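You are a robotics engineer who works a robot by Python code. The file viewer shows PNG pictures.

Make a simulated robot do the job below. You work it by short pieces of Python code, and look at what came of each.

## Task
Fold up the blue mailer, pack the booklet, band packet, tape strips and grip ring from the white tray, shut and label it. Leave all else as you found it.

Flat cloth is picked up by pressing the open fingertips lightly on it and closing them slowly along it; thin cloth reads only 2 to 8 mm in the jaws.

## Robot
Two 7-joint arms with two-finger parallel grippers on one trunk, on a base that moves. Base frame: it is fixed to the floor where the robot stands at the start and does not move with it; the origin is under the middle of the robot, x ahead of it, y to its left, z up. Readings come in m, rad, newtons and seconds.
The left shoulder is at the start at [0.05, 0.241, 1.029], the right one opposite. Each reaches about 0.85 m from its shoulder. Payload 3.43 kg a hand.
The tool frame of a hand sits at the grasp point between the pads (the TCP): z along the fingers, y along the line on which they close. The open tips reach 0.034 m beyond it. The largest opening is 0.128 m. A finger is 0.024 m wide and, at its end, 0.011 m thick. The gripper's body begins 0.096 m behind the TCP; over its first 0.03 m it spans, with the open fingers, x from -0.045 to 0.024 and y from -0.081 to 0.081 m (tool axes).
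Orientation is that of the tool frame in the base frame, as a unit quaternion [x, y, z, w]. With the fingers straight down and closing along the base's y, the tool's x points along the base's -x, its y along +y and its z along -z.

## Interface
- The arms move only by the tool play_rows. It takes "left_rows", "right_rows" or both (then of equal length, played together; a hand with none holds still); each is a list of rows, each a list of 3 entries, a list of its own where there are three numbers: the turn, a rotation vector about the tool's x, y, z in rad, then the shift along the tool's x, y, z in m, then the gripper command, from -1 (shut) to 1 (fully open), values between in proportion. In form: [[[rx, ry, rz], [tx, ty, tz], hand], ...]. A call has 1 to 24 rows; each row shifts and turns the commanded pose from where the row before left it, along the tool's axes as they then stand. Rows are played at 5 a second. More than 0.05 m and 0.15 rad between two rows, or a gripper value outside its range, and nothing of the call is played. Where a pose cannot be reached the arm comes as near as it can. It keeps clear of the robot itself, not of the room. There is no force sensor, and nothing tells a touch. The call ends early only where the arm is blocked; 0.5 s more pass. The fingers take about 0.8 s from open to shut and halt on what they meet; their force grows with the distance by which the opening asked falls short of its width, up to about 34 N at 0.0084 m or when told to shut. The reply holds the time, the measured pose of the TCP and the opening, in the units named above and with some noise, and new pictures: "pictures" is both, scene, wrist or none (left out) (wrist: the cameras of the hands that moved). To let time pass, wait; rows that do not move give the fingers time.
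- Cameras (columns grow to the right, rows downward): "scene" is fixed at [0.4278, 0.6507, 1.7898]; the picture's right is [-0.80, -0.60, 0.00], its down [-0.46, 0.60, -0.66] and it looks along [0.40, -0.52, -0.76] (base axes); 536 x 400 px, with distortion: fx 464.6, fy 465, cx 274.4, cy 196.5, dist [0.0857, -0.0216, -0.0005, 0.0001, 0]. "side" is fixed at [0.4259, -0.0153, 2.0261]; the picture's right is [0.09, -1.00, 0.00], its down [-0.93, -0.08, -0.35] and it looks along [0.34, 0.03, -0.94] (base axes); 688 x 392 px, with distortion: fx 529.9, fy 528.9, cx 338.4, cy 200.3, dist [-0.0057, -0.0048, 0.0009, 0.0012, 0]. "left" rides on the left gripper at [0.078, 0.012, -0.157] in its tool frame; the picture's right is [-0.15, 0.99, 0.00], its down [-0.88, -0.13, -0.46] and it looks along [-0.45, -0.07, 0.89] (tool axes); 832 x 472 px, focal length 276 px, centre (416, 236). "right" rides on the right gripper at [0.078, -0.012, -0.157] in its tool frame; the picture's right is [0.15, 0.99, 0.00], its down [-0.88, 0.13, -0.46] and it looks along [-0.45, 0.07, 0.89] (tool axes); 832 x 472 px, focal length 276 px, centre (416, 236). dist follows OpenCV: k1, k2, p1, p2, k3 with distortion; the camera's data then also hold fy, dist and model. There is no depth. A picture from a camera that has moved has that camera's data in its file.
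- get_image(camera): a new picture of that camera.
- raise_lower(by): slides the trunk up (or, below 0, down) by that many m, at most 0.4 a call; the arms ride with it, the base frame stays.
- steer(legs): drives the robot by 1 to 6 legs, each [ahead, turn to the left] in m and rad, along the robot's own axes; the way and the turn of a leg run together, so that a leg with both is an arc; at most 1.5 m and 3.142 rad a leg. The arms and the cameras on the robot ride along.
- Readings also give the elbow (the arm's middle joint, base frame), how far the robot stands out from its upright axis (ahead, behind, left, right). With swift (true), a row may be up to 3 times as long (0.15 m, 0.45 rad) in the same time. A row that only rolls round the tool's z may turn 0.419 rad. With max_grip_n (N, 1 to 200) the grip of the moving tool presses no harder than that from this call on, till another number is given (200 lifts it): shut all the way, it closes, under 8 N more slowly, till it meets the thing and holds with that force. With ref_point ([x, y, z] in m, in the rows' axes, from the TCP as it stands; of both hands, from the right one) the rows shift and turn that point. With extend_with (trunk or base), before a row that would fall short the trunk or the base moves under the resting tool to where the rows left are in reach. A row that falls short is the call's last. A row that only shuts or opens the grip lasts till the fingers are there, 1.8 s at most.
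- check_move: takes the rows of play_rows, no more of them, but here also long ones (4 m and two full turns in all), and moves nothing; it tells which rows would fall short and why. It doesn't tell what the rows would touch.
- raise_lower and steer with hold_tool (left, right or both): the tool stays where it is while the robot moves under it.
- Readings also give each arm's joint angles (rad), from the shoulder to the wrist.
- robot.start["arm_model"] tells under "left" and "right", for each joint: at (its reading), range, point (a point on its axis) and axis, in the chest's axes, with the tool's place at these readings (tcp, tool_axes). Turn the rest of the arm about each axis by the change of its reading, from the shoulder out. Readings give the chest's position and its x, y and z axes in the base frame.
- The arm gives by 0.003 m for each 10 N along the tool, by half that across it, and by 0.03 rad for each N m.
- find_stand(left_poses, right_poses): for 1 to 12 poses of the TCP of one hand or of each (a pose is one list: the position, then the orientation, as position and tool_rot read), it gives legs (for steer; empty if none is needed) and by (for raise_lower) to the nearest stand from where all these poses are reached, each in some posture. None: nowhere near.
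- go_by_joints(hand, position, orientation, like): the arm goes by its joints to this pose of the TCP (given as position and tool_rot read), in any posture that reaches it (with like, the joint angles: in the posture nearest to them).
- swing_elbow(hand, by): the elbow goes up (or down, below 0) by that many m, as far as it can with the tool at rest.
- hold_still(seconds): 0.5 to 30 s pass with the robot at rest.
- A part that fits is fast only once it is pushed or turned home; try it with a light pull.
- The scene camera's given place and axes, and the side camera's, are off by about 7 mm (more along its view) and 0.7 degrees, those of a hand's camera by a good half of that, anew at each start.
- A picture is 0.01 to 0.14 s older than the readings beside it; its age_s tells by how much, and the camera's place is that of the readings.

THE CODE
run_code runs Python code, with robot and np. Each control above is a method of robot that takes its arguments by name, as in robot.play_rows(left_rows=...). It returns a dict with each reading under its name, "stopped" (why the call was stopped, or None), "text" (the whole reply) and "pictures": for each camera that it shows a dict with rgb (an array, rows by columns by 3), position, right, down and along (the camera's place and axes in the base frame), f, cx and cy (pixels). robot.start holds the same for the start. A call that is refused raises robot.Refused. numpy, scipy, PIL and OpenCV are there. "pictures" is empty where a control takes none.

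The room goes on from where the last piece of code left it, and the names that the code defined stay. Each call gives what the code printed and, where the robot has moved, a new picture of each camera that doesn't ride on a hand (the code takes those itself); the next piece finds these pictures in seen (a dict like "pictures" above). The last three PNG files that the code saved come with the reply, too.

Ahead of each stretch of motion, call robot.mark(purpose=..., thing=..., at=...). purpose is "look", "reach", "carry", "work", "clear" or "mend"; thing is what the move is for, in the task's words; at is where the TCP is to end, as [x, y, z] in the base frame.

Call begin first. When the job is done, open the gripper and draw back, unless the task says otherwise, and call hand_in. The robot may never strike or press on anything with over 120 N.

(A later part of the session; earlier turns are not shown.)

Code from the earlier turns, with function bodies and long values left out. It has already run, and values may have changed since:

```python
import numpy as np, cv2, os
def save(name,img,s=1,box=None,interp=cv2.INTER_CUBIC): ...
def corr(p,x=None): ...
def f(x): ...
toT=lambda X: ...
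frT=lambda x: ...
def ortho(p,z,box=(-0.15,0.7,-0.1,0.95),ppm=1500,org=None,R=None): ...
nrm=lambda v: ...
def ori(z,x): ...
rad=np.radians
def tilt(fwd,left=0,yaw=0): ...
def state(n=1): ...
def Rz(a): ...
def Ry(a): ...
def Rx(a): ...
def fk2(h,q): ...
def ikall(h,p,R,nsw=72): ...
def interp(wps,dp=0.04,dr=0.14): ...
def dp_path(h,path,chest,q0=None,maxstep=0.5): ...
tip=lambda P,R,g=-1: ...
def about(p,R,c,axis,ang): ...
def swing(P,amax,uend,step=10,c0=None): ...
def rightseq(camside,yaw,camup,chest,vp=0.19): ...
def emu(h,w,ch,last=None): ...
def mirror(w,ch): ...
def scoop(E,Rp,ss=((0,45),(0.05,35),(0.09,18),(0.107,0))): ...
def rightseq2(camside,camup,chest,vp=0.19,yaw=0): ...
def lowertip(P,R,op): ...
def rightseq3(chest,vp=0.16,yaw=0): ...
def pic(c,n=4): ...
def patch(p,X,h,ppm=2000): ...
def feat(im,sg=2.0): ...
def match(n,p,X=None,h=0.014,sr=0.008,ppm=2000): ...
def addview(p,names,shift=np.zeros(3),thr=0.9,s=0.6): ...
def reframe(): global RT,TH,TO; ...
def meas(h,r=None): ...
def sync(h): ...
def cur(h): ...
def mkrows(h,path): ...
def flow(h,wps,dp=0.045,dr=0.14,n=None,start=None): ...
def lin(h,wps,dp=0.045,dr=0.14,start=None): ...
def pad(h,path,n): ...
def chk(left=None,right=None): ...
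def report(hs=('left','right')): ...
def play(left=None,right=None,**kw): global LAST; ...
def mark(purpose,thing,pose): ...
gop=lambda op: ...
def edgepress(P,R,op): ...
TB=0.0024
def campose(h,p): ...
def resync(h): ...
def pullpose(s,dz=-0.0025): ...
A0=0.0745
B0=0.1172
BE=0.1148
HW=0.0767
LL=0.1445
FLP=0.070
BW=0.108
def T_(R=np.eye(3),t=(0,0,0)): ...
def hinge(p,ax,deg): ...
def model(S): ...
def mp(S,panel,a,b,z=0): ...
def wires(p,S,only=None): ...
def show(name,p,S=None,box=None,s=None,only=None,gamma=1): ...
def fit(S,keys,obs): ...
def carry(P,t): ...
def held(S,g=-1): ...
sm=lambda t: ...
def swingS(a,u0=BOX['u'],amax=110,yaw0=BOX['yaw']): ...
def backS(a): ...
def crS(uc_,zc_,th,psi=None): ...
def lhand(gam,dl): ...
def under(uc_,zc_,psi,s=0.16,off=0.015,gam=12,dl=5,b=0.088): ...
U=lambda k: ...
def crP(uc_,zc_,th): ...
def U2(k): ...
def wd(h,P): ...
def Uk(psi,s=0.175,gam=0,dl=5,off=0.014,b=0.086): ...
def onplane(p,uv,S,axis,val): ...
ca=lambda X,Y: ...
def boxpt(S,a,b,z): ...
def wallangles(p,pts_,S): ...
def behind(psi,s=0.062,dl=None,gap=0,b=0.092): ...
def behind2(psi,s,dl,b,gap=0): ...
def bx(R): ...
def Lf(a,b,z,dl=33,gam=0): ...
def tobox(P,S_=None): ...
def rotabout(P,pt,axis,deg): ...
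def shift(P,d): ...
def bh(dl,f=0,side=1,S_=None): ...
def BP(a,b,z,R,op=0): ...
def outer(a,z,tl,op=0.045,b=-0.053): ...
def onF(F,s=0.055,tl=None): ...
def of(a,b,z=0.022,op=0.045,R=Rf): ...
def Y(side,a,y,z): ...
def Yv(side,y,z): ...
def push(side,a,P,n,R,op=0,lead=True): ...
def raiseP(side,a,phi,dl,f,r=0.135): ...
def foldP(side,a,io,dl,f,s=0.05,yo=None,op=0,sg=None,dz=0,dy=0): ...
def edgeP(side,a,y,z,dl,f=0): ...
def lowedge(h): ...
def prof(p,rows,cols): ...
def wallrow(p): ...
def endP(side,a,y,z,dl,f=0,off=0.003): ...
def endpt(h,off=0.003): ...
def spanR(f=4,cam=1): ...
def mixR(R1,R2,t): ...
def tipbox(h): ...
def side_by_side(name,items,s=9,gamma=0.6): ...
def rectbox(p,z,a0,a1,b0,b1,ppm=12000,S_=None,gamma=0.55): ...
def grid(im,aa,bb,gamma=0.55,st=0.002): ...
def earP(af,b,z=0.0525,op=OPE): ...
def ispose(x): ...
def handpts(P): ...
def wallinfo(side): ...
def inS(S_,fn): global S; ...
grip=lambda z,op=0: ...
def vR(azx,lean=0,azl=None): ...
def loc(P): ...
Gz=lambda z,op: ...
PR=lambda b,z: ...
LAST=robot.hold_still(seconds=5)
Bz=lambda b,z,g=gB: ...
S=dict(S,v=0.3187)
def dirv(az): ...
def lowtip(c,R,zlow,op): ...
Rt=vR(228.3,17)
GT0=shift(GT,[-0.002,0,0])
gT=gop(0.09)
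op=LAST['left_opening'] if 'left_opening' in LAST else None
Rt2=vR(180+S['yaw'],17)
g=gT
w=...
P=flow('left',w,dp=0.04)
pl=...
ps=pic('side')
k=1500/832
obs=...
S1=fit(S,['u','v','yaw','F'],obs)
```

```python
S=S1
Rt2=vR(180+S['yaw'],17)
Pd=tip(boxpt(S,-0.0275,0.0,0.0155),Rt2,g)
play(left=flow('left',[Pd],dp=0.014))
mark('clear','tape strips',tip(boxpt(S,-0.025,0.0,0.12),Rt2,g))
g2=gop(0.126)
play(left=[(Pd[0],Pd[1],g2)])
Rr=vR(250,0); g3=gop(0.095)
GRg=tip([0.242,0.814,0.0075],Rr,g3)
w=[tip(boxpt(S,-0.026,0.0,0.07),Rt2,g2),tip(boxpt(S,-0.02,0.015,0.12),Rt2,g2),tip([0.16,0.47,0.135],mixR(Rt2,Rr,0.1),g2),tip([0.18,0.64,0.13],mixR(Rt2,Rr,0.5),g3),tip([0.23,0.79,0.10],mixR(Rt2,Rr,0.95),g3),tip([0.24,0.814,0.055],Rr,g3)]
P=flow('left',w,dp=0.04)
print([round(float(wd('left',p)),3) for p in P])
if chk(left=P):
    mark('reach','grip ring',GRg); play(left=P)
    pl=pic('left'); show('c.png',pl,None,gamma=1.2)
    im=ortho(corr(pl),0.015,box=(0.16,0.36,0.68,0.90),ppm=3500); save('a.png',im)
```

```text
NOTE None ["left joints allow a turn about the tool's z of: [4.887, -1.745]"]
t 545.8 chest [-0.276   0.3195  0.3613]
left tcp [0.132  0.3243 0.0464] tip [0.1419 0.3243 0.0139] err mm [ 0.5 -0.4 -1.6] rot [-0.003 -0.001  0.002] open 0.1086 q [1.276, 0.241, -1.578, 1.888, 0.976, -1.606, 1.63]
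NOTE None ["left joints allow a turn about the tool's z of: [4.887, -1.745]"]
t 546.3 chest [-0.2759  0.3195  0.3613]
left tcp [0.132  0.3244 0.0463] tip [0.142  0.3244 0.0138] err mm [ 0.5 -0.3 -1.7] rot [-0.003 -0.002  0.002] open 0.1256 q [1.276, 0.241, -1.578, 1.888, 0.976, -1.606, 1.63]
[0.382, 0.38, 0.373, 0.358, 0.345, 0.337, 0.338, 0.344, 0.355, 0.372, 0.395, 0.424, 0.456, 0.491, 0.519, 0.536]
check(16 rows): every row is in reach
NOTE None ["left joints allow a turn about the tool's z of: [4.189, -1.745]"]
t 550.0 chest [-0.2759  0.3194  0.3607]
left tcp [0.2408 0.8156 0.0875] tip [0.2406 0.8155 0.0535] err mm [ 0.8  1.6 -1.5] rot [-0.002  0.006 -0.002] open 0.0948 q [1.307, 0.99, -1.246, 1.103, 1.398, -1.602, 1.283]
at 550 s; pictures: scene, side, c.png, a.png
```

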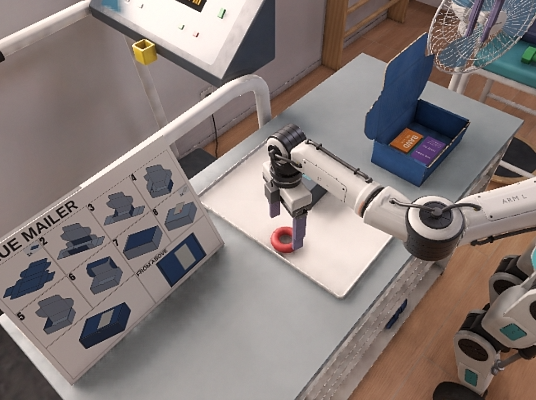

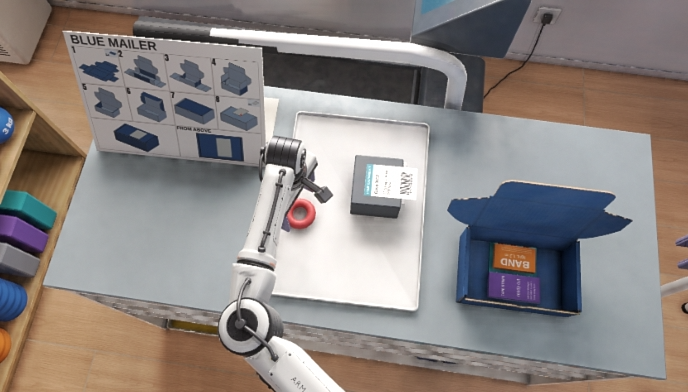

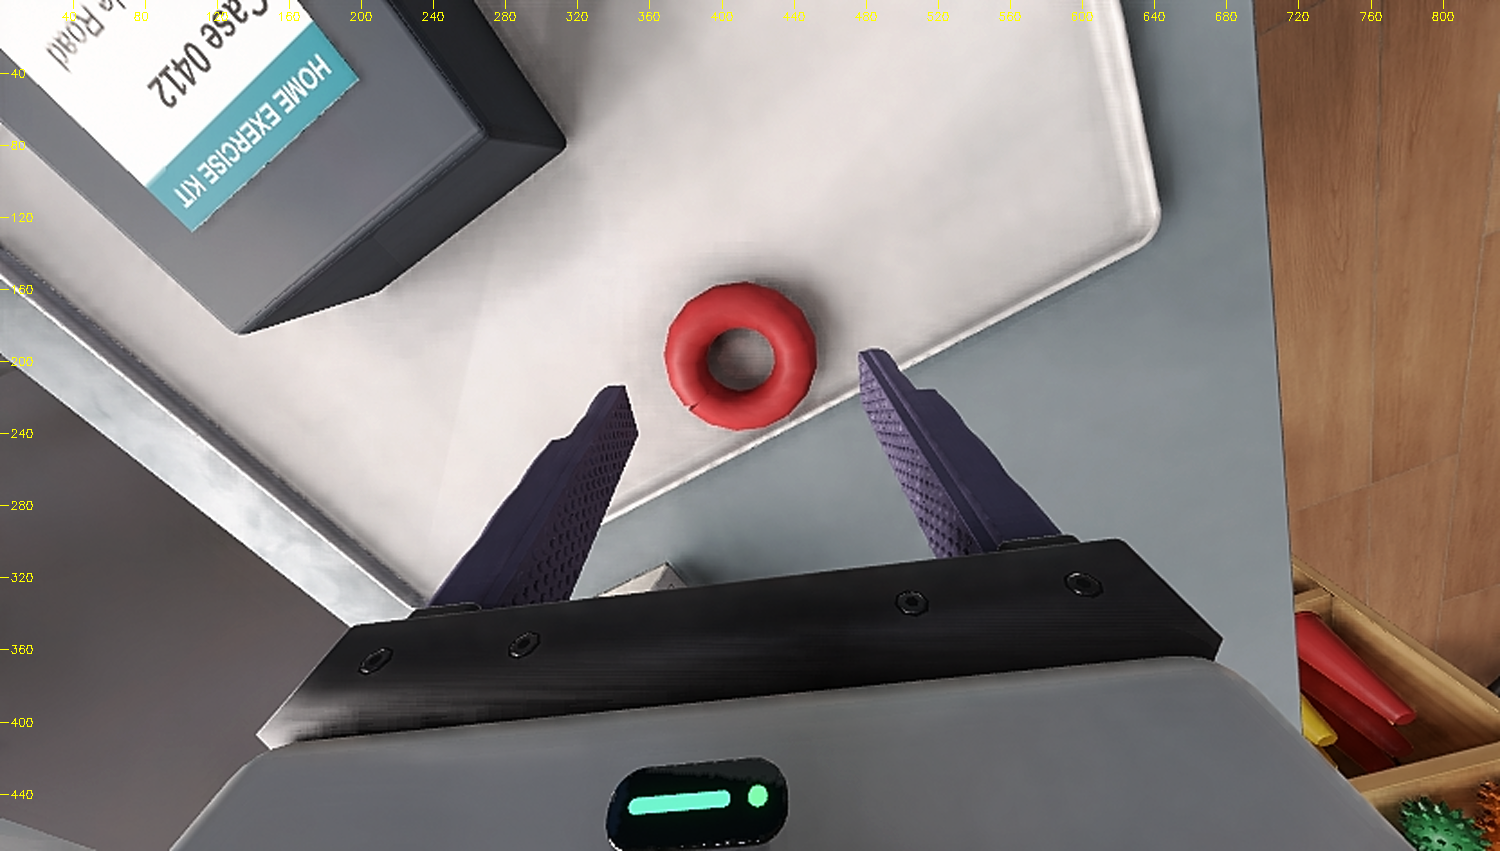

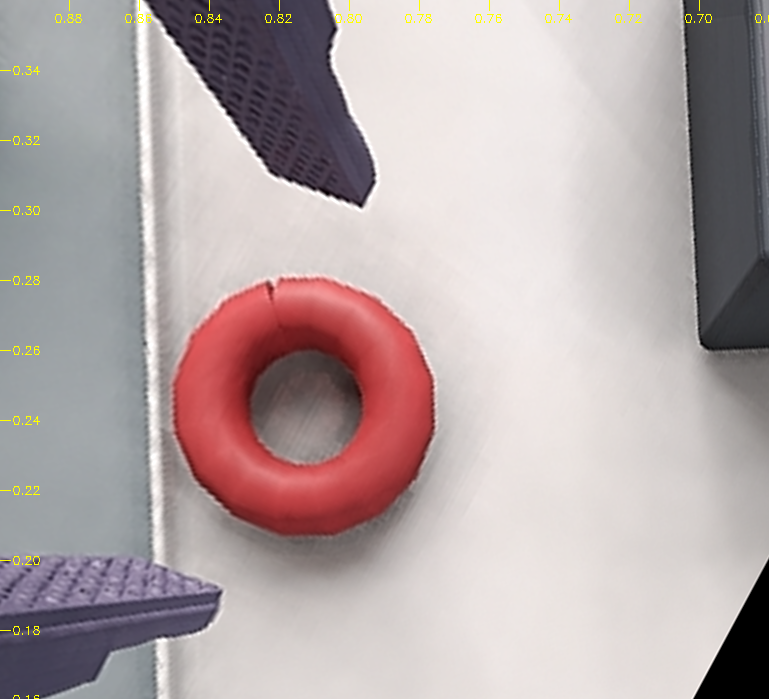

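```python
GRg=tip([0.2432,0.8115,0.009],Rr,g3)
play(left=flow('left',[GRg],dp=0.02))
gR=gop(0.05)
play(left=[(GRg[0],GRg[1],gR)],max_grip_n=10)
pl=pic('left'); show('c.png',pl,None,box=(250,100,600,320),gamma=1.2)
```

```text
NOTE None ["left joints allow a turn about the tool's z of: [4.189, -1.745]"]
t 550.9 chest [-0.2758  0.3196  0.3607]
left tcp [0.2439 0.8119 0.0402] tip [0.2438 0.812  0.0062] err mm [ 0.7  0.4 -2.8] rot [ 0.003  0.002 -0.002] open 0.0948 q [1.22, 0.958, -1.25, 1.068, 1.381, -1.504, 1.279]
NOTE None ["left joints allow a turn about the tool's z of: [4.189, -1.745]"]
t 553.1 chest [-0.2759  0.3195  0.3607]
left tcp [0.243  0.8123 0.0414] tip [0.2431 0.812  0.0074] err mm [-0.2  0.8 -1.6] rot [-0.008 -0.003 -0.002] open 0.0715 q [1.218, 0.965, -1.244, 1.075, 1.386, -1.503, 1.278]
at 553 s; pictures: scene, side, c.png
```

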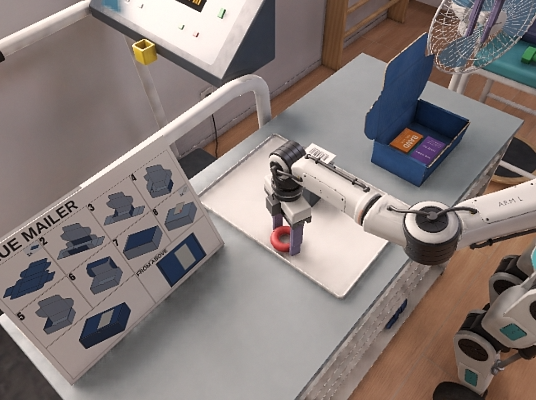

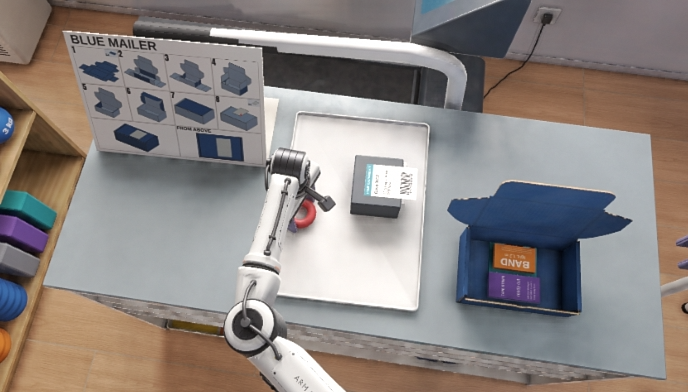

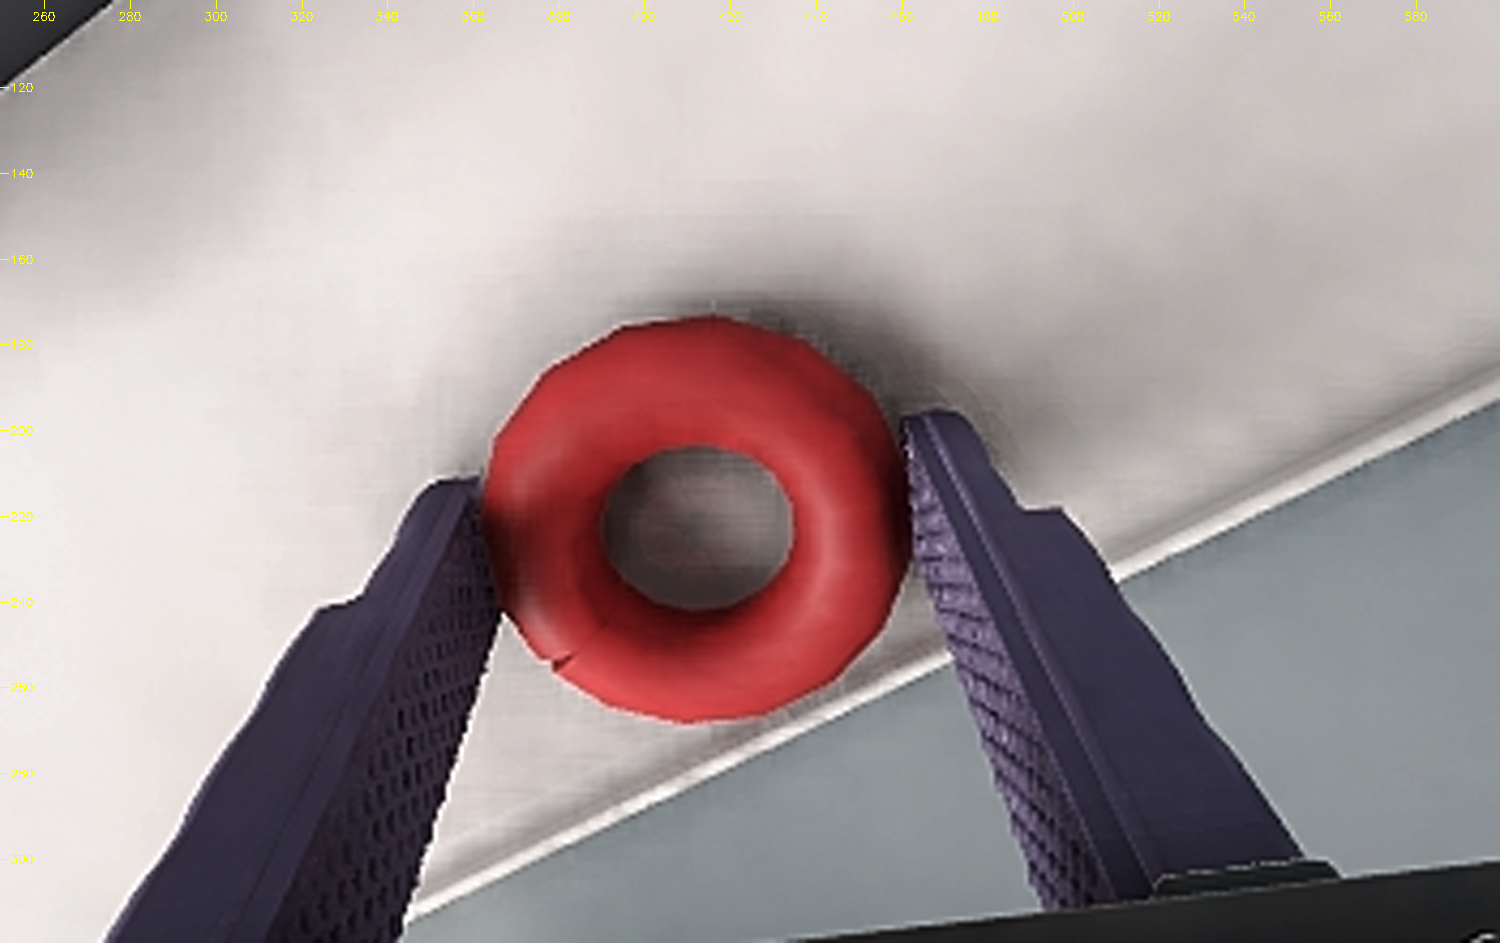

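```python
Rr2=vR(180+S['yaw'],0); g=gR
w=[tip([0.24,0.808,0.06],Rr,g),tip([0.21,0.76,0.12],mixR(Rr,Rr2,0.15),g),tip([0.175,0.62,0.135],mixR(Rr,Rr2,0.6),g),tip([0.165,0.48,0.135],mixR(Rr,Rr2,0.95),g),
   tip(boxpt(S,0.0,0.05,0.128),Rr2,g),tip(boxpt(S,0.003,0.0,0.09),Rr2,g),tip(boxpt(S,0.004,0.0,0.045),Rr2,g)]
P=flow('left',w,dp=0.04)
print([round(float(wd('left',p)),3) for p in P])
if chk(left=P):
    mark('carry','grip ring',tip(boxpt(S,0.004,0.0,0.026),Rr2,g)); play(left=P)
    pl=pic('left'); show('c.png',pl,S,gamma=0.8)
```

```text
[0.536, 0.523, 0.5, 0.477, 0.456, 0.436, 0.421, 0.41, 0.404, 0.402, 0.406, 0.414, 0.426, 0.442, 0.458, 0.468, 0.471]
check(17 rows): every row is in reach
NOTE None ["left joints allow a turn about the tool's z of: [4.189, -1.745]"]
t 557.0 chest [-0.2759  0.3195  0.3611]
left tcp [0.17   0.3238 0.0794] tip [0.17   0.324  0.0454] err mm [-3.  -1.5  0.4] rot [ 0.004  0.    -0.001] open 0.0715 q [1.384, 0.18, -1.482, 1.513, 1.384, -1.62, 1.309]
at 557 s; pictures: scene, side, c.png
```

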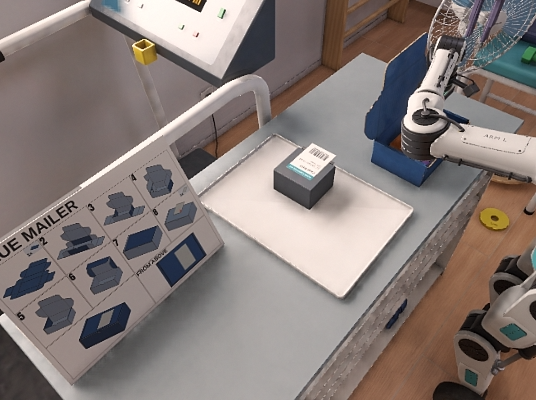

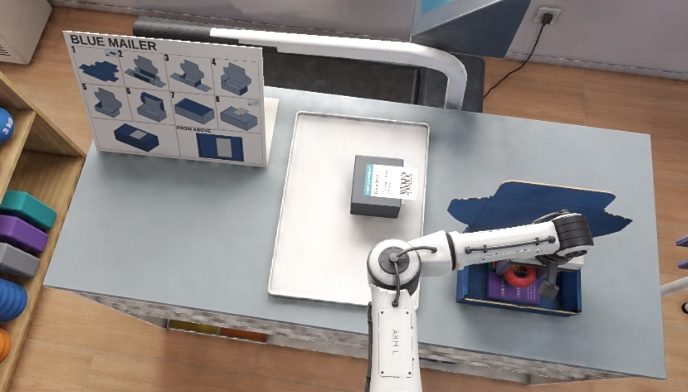

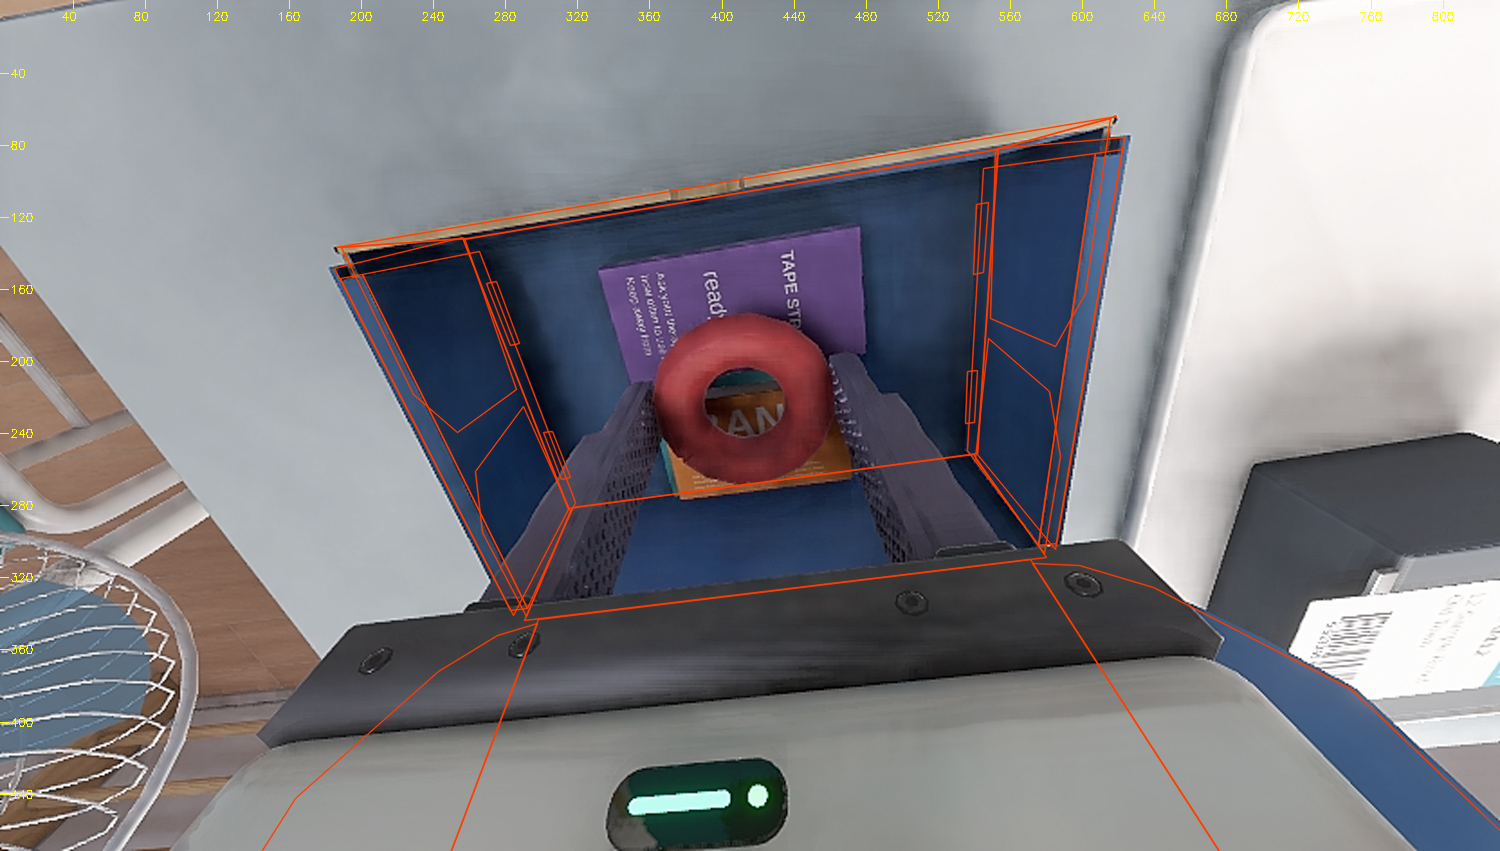

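```python
print(A0,HW,LL,FLP,BW,B0,TB)
a1=A0+HW; a2=a1+LL
def wingpose(S_,k,x=0.102,d=0.036,de=6,op=0.03):
    sb=1 if k=='L' else -1
    M=model(S_)['w'+k][0]
    R=M[:3,:3]@ori([-np.cos(rad(de)),sb*np.sin(rad(de)),0],[0,sb,0])
    return tip((M@[a1+x,sb*(BW+d),0,1])[:3],R,gop(op))
ch=toT(LAST['chest position'])
def SS(th,w,S_=None,**kw):
    S_=S_ or S
    return dict(S_,lid=180-S_['B']-th,wL=w,wR=w,**kw)
for de in (0,6):
  for th in (96,70,50,45,40,35):
    print(de,th,[round(float(wd(h,wingpose(SS(th,92),k,de=de))),3) for h,k in (('left','L'),('right','R'))], tobox(wingpose(SS(th,92),'L',de=de)[0]).round(3))
th0=180-S['B']-S['lid']
seq=[SS(th0,w) for w in (0,30,60,92)]+[SS(th,92) for th in (85,75,65,55,48,43,40)]
PL=[wingpose(s,'L') for s in seq]; PR=[wingpose(s,'R') for s in seq]
up=lambda P,dz:shift(P,[0,0,dz])
pre=[tip(boxpt(S,0.0,0.0,0.14),Rr2,0),tip(boxpt(S,0.0,0.12,0.23),vR(130),0),up(PL[0],0.06)]
kw=dict(left_rows=mkrows('left',pre+PL),right_rows=mkrows('right',[cur('right')]*2+[up(PR[0],0.06)]+PR))
print(robot.check_move(**kw)['text'])
```

```text
0.0745 0.0767 0.1445 0.07 0.108 0.1172 0.0024
0 96 [0.507, 0.503] [0.059 0.107 0.217]
0 70 [0.348, 0.344] [0.    0.107 0.193]
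0 50 [0.251, 0.247] [-0.034  0.107  0.159]
0 45 [0.237, 0.233] [-0.041  0.107  0.148]
0 40 [0.228, 0.224] [-0.047  0.107  0.138]
0 35 [0.226, 0.223] [-0.052  0.107  0.126]
6 96 [0.532, 0.529] [0.062 0.107 0.216]
6 70 [0.374, 0.37] [0.004 0.107 0.194]
6 50 [0.269, 0.265] [-0.032  0.107  0.161]
6 45 [0.25, 0.247] [-0.038  0.107  0.151]
6 40 [0.237, 0.233] [-0.044  0.107  0.14 ]
6 35 [0.229, 0.226] [-0.049  0.107  0.129]
every row is in reach
at 557 s; pictures: scene, side
```

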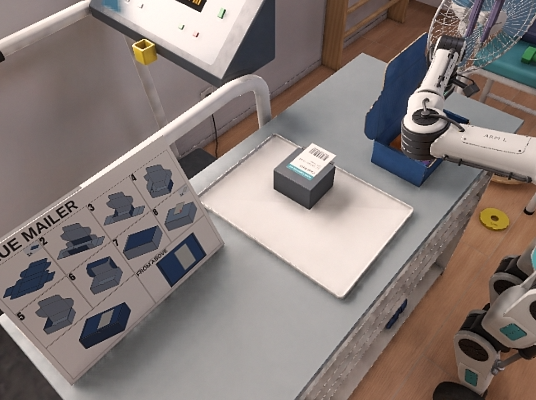

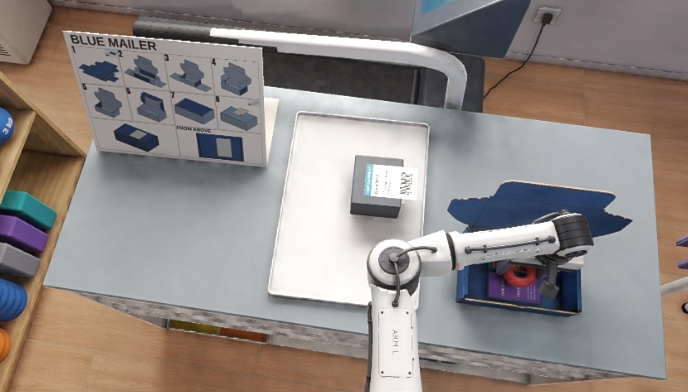

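```python
Pd=tip(boxpt(S,0.006,0.001,0.0255),Rr2,g)
play(left=flow('left',[Pd],dp=0.012))
g2=gop(0.09)
mark('clear','grip ring',tip(boxpt(S,0.0,0.0,0.12),Rr2,g2))
play(left=[(Pd[0],Pd[1],g2)])
WL=wingpose(S,'L'); WR=wingpose(S,'R'); g3=gop(0.03)
back=lambda P,d:(P[0]-d*P[1][:,2],P[1],P[2])
AL=back(WL,0.045); AR=back(WR,0.045)
w=[tip(boxpt(S,0.002,0.0,0.08),Rr2,g2),tip(boxpt(S,-0.005,0.02,0.15),Rr2,gop(0.06)),tip(boxpt(S,0.0,0.10,0.225),mixR(Rr2,WL[1],0.45),g3),tip(boxpt(S,0.05,0.145,0.24),mixR(Rr2,WL[1],0.9),g3),AL]
PL=flow('left',w,dp=0.04)
PR=flow('right',[AR],dp=0.04,n=len(PL))
# clearance of the left hand's outline to the lid's plane
for p in PL:
    H=np.array([tobox(x) for x in handpts(p)]); m=(H[:,2]<0.305)&(np.abs(H[:,1])<np.where(H[:,2]>0.225,0.11,0.18))
    print(round(float(H[m,0].max()),3) if m.any() else None,end=' ')
print(); print(tobox(AL[0]+0.034*AL[1][:,2]))
ok=chk(left=PL,right=PR)
```

```text
NOTE None ["left joints allow a turn about the tool's z of: [4.189, -1.745]"]
t 557.7 chest [-0.276   0.3196  0.3611]
left tcp [0.1726 0.3258 0.0604] tip [0.1726 0.3258 0.0264] err mm [-2.4 -0.5  0.9] rot [ 0.002  0.    -0.001] open 0.0715 q [1.353, 0.183, -1.499, 1.497, 1.354, -1.588, 1.293]
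NOTE None ["left joints allow a turn about the tool's z of: [4.189, -1.745]"]
t 558.2 chest [-0.2759  0.3195  0.3611]
left tcp [0.1725 0.3259 0.0603] tip [0.1725 0.3259 0.0263] err mm [-2.4 -0.4  0.8] rot [ 0.002  0.    -0.001] open 0.0897 q [1.353, 0.185, -1.499, 1.499, 1.353, -1.588, 1.293]
0.048 0.045 0.04 0.049 0.018 0.023 0.027 0.025 -0.008 -0.007 -0.002 None None None 0.122 
[0.0959 0.1393 0.2236]
check(15 rows): every row is in reach
at 558 s; pictures: scene, side
```

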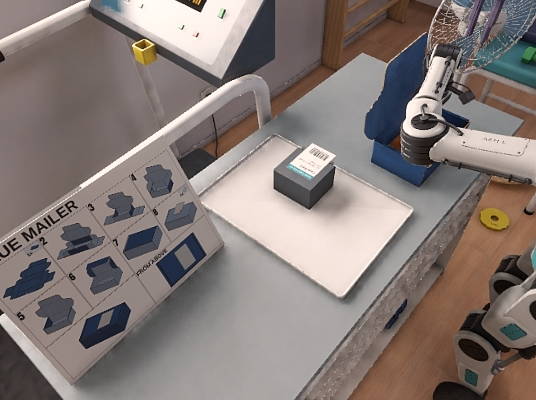

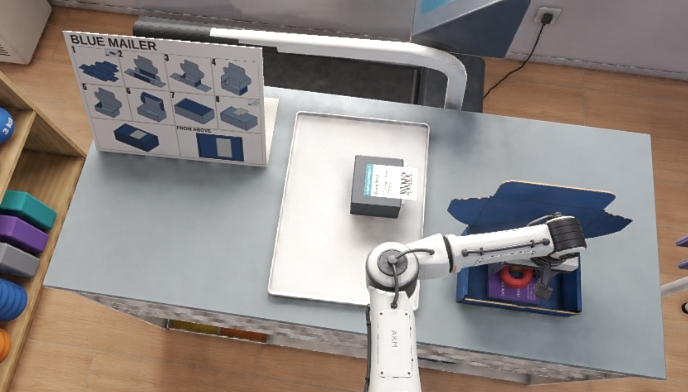

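```python
mark('reach','lid wings of the blue mailer',WL); play(left=PL,right=PR)
pl=pic('left'); pr=pic('right'); ps=pic('side')
only=['lid','flap','wL','wR','B','sL','sR','F']
show('c.png',pl,S,gamma=0.8,only=only); show('b.png',pr,S,gamma=0.8,only=only)
```

```text
NOTE None ["left joints allow a turn about the tool's z of: [2.094, -3.84]", "right joints allow a turn about the tool's z of: [3.84, -2.094]"]
t 561.7 chest [-0.2764  0.3197  0.3617]
left tcp [0.2661 0.4623 0.2566] tip [0.2624 0.4659 0.223 ] err mm [-0.1 -0.2 -0.6] rot [ 0.004  0.005 -0.005] open 0.0474 q [1.848, 0.239, -1.644, 0.998, 1.798, -1.866, -0.826]
right tcp [0.2689 0.1925 0.2577] tip [0.2652 0.1891 0.2241] err mm [-1.4  1.5  0.5] rot [0.006 0.007 0.001] open 0.03 q [1.852, 0.286, -1.641, 1.047, 1.805, -1.862, -0.796]
at 562 s; pictures: scene, side, c.png, b.png
```

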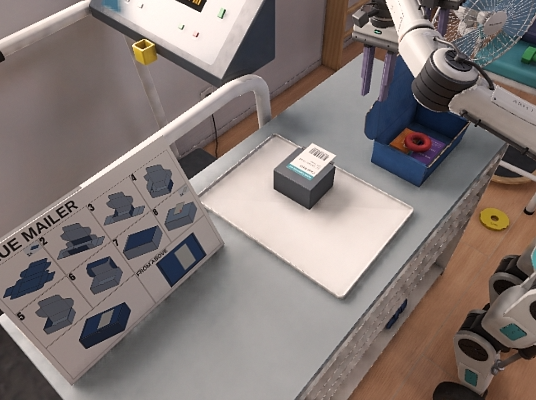

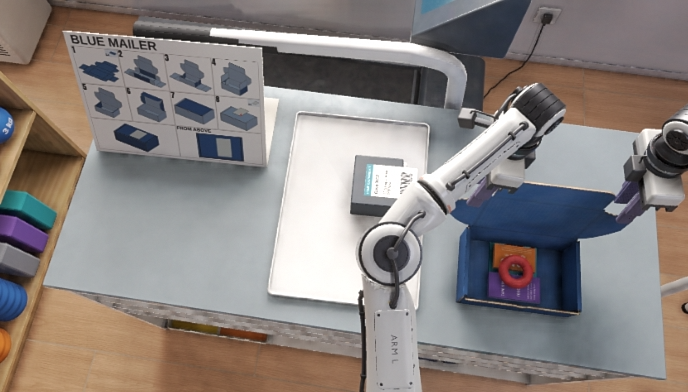

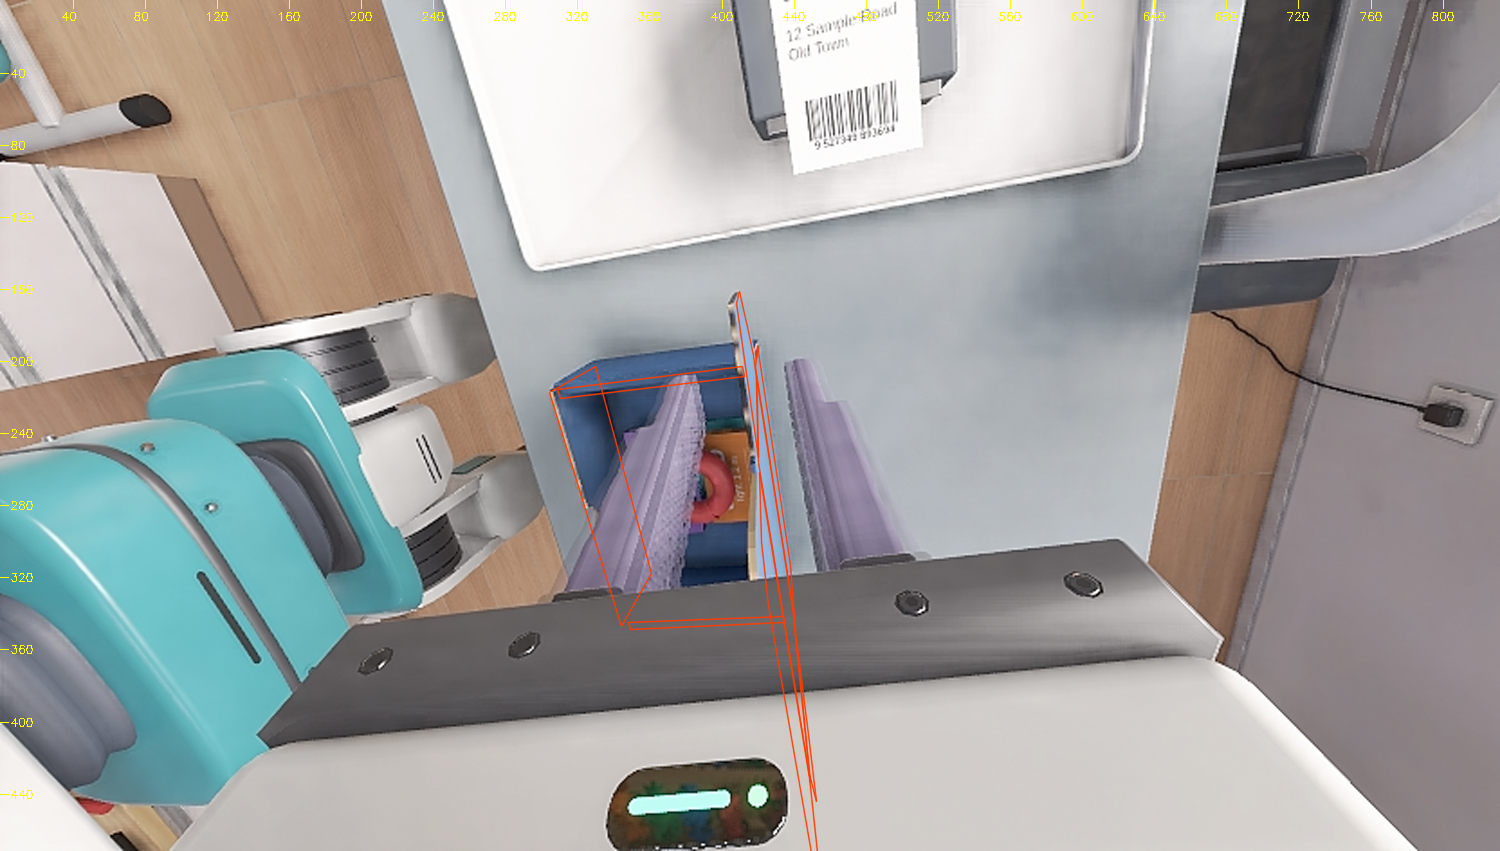

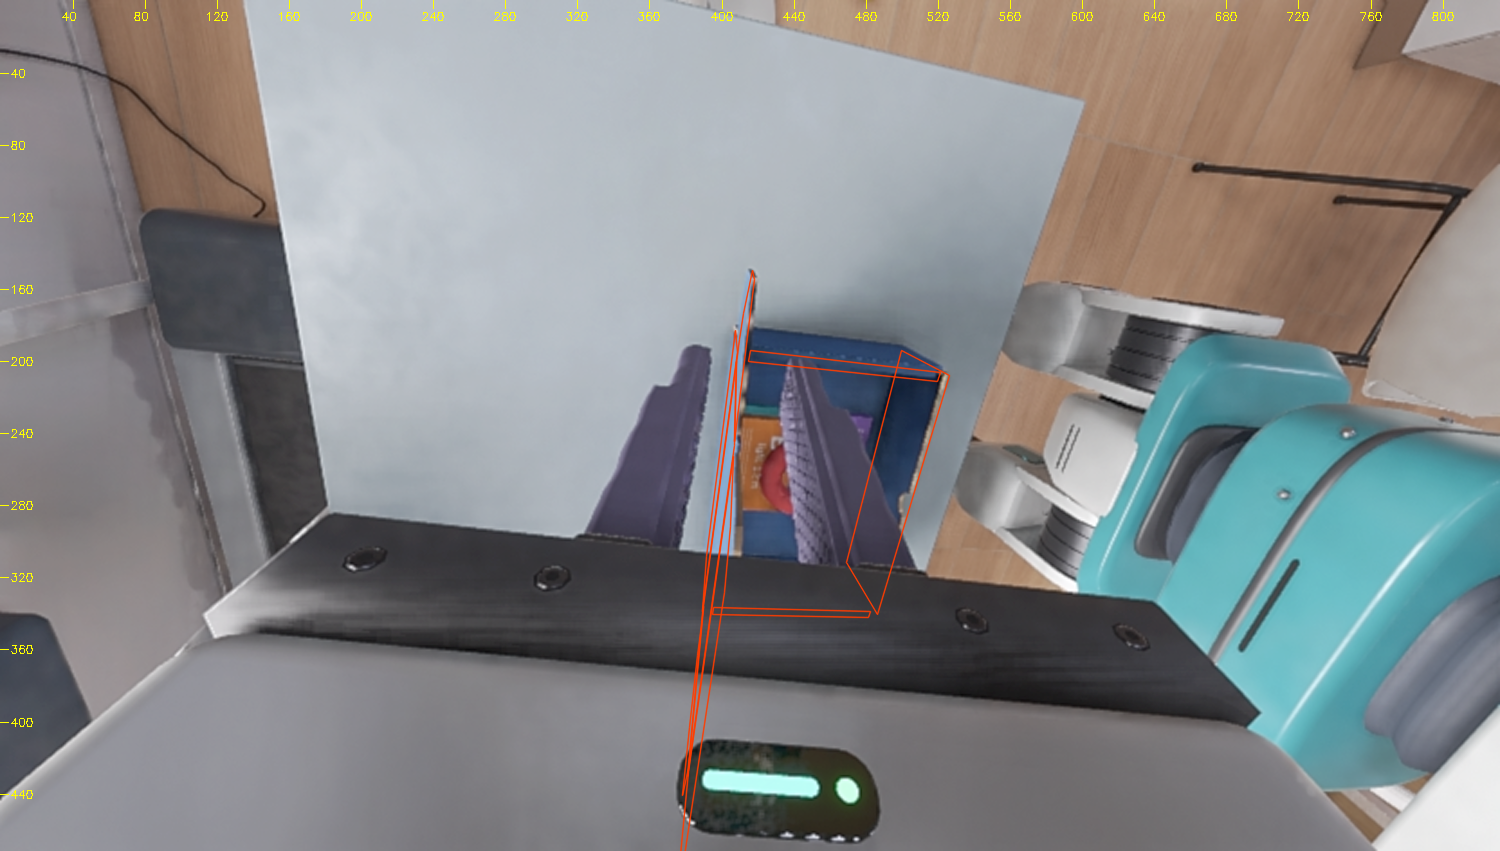

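```python
plW,prW=pl,pr
show('c.png',pl,S,box=(290,150,460,290),gamma=0.8,only=only+['oL']); show('b.png',pr,S,box=(380,140,550,280),gamma=0.8,only=only+['oR'])
show('a.png',ps,S,box=(430,160,650,330),gamma=0.7)
```

```text
at 562 s; pictures: c.png, b.png, a.png
```

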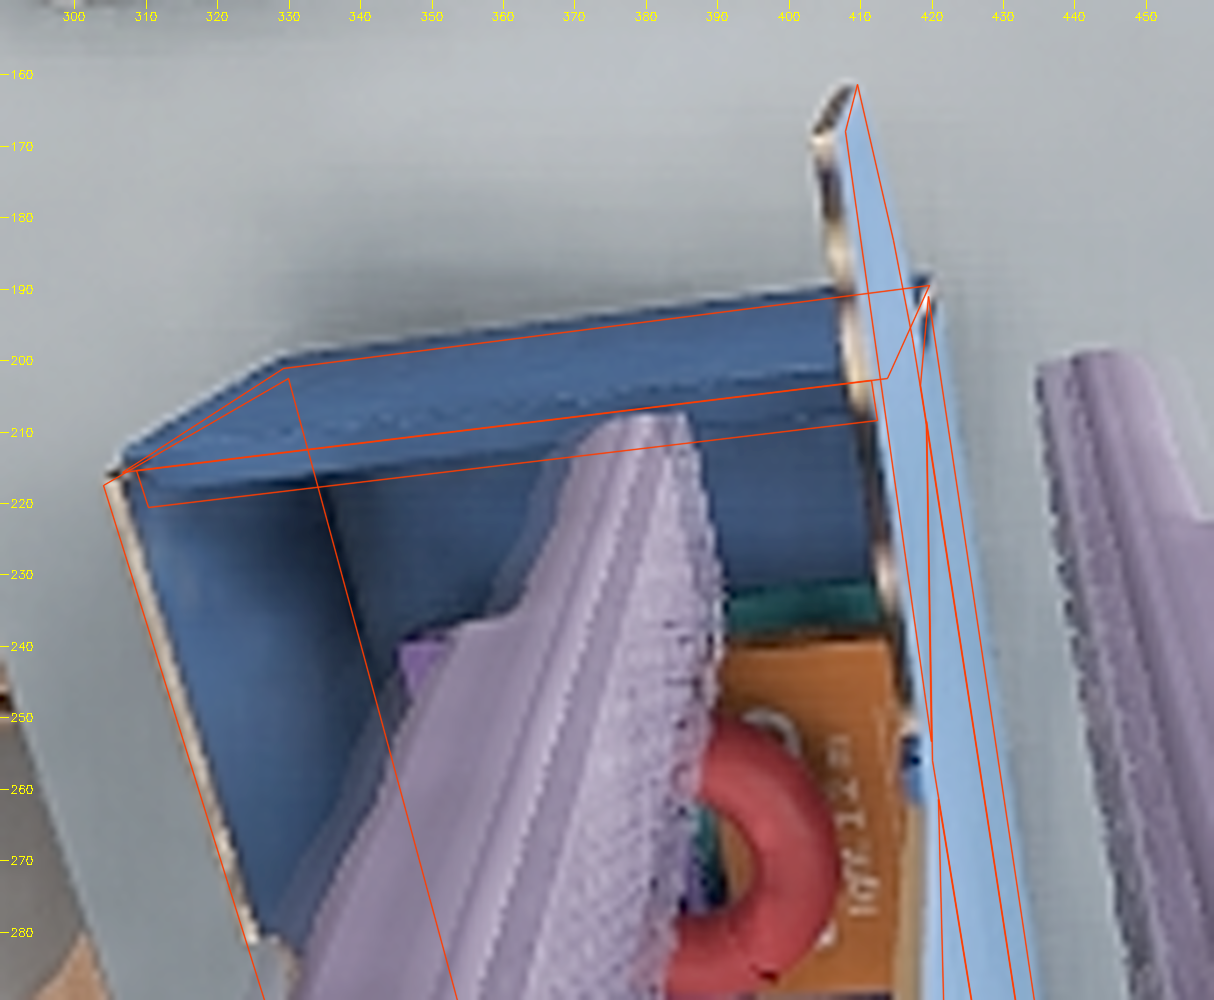

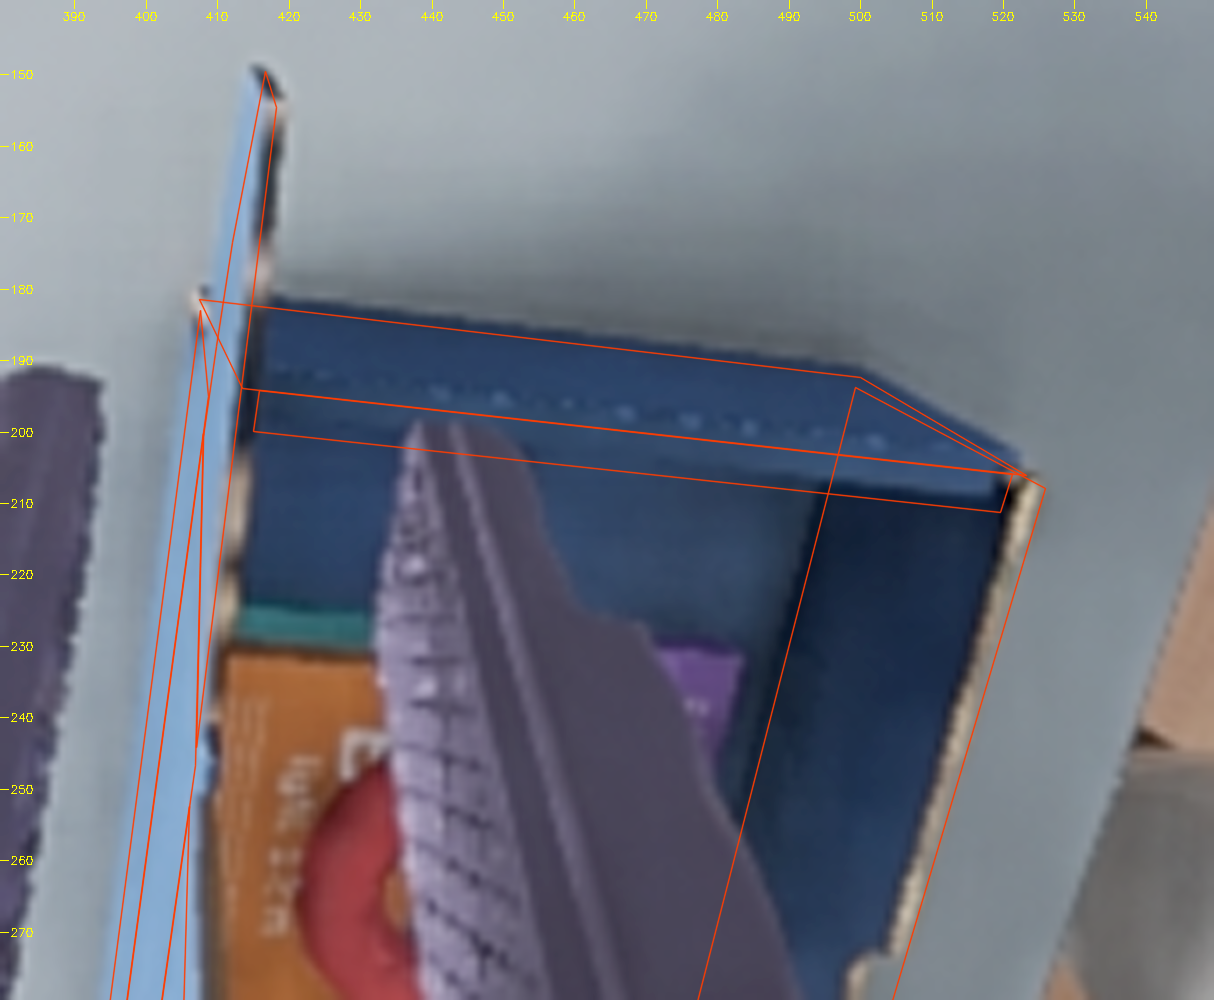

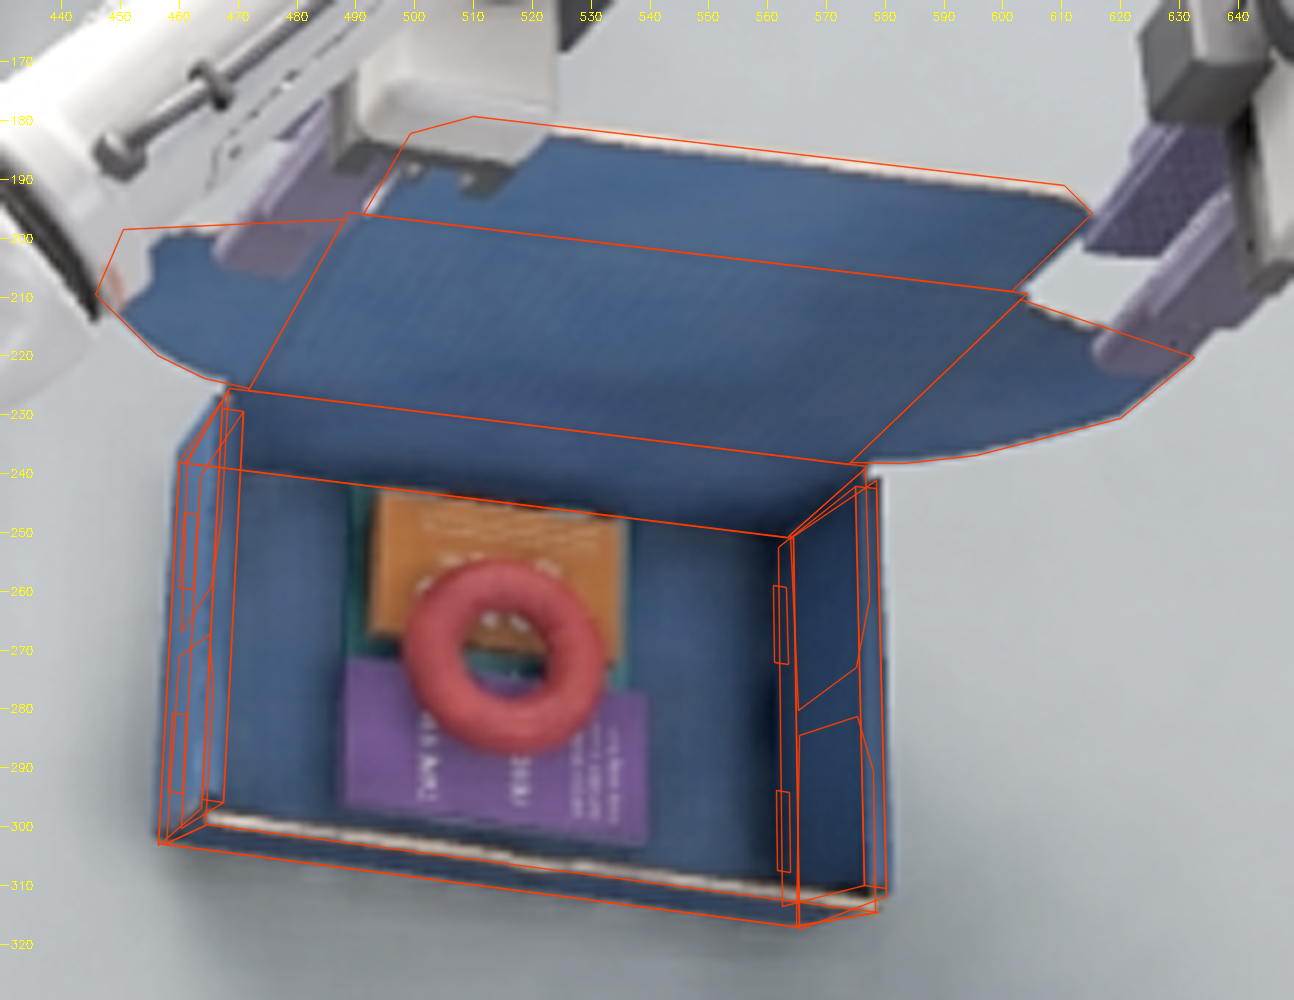

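```python
obs=[(pl,(404.8,168),'wL',a1+.114,.175),(pl,(408.5,161.5),'wL',a1+.063,.175),(pr,(418,153.8),'wR',a1+.114,-.175),(pr,(415.7,149),'wR',a1+.063,-.175),
     (pl,(306,216),'F',-A0-HW,BE),(pr,(524,206),'F',-A0-HW,-BE),(pl,(419.3,189),'B',A0,BE),(pr,(407.3,181),'B',A0,-BE)]
obs=[(p,np.array(uv,float),n,a,b) for p,uv,n,a,b in obs]
S2=fit(S,['u','v','yaw','lid','F'],obs)
S=S2
WL=wingpose(S,'L'); WR=wingpose(S,'R')
PL=flow('left',[WL],dp=0.016); PR=flow('right',[WR],dp=0.016,n=len(PL))
if chk(left=PL,right=PR):
    play(left=PL,right=PR)
    pl=pic('left'); pr=pic('right')
    show('c.png',pl,S,box=(290,110,490,290),gamma=0.8,only=only); show('b.png',pr,S,box=(350,100,550,280),gamma=0.8,only=only)
```

```text
{'u': 0.1696, 'v': 0.3246, 'yaw': 1.205, 'lid': -0.6355, 'F': 87.4973} res [0.6 0.2 0.8 0.3 2.  0.9 2.1 1.8]
check(3 rows): every row is in reach
NOTE None ["left joints allow a turn about the tool's z of: [2.269, -3.84]", "right joints allow a turn about the tool's z of: [3.84, -2.269]"]
t 564.0 chest [-0.2765  0.3197  0.3612]
left tcp [0.2591 0.4675 0.2127] tip [0.2561 0.471  0.179 ] err mm [-0.2  0.5 -0.2] rot [-0.002 -0.003  0.002] open 0.0327 q [1.798, 0.311, -1.682, 1.148, 1.777, -1.758, -0.749]
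right tcp [0.2641 0.1881 0.2139] tip [0.261  0.1846 0.1802] err mm [-1.1  1.9  1. ] rot [0.004 0.005 0.003] open 0.03 q [1.784, 0.346, -1.649, 1.176, 1.759, -1.78, -0.745]
at 564 s; pictures: scene, side, c.png, b.png
```

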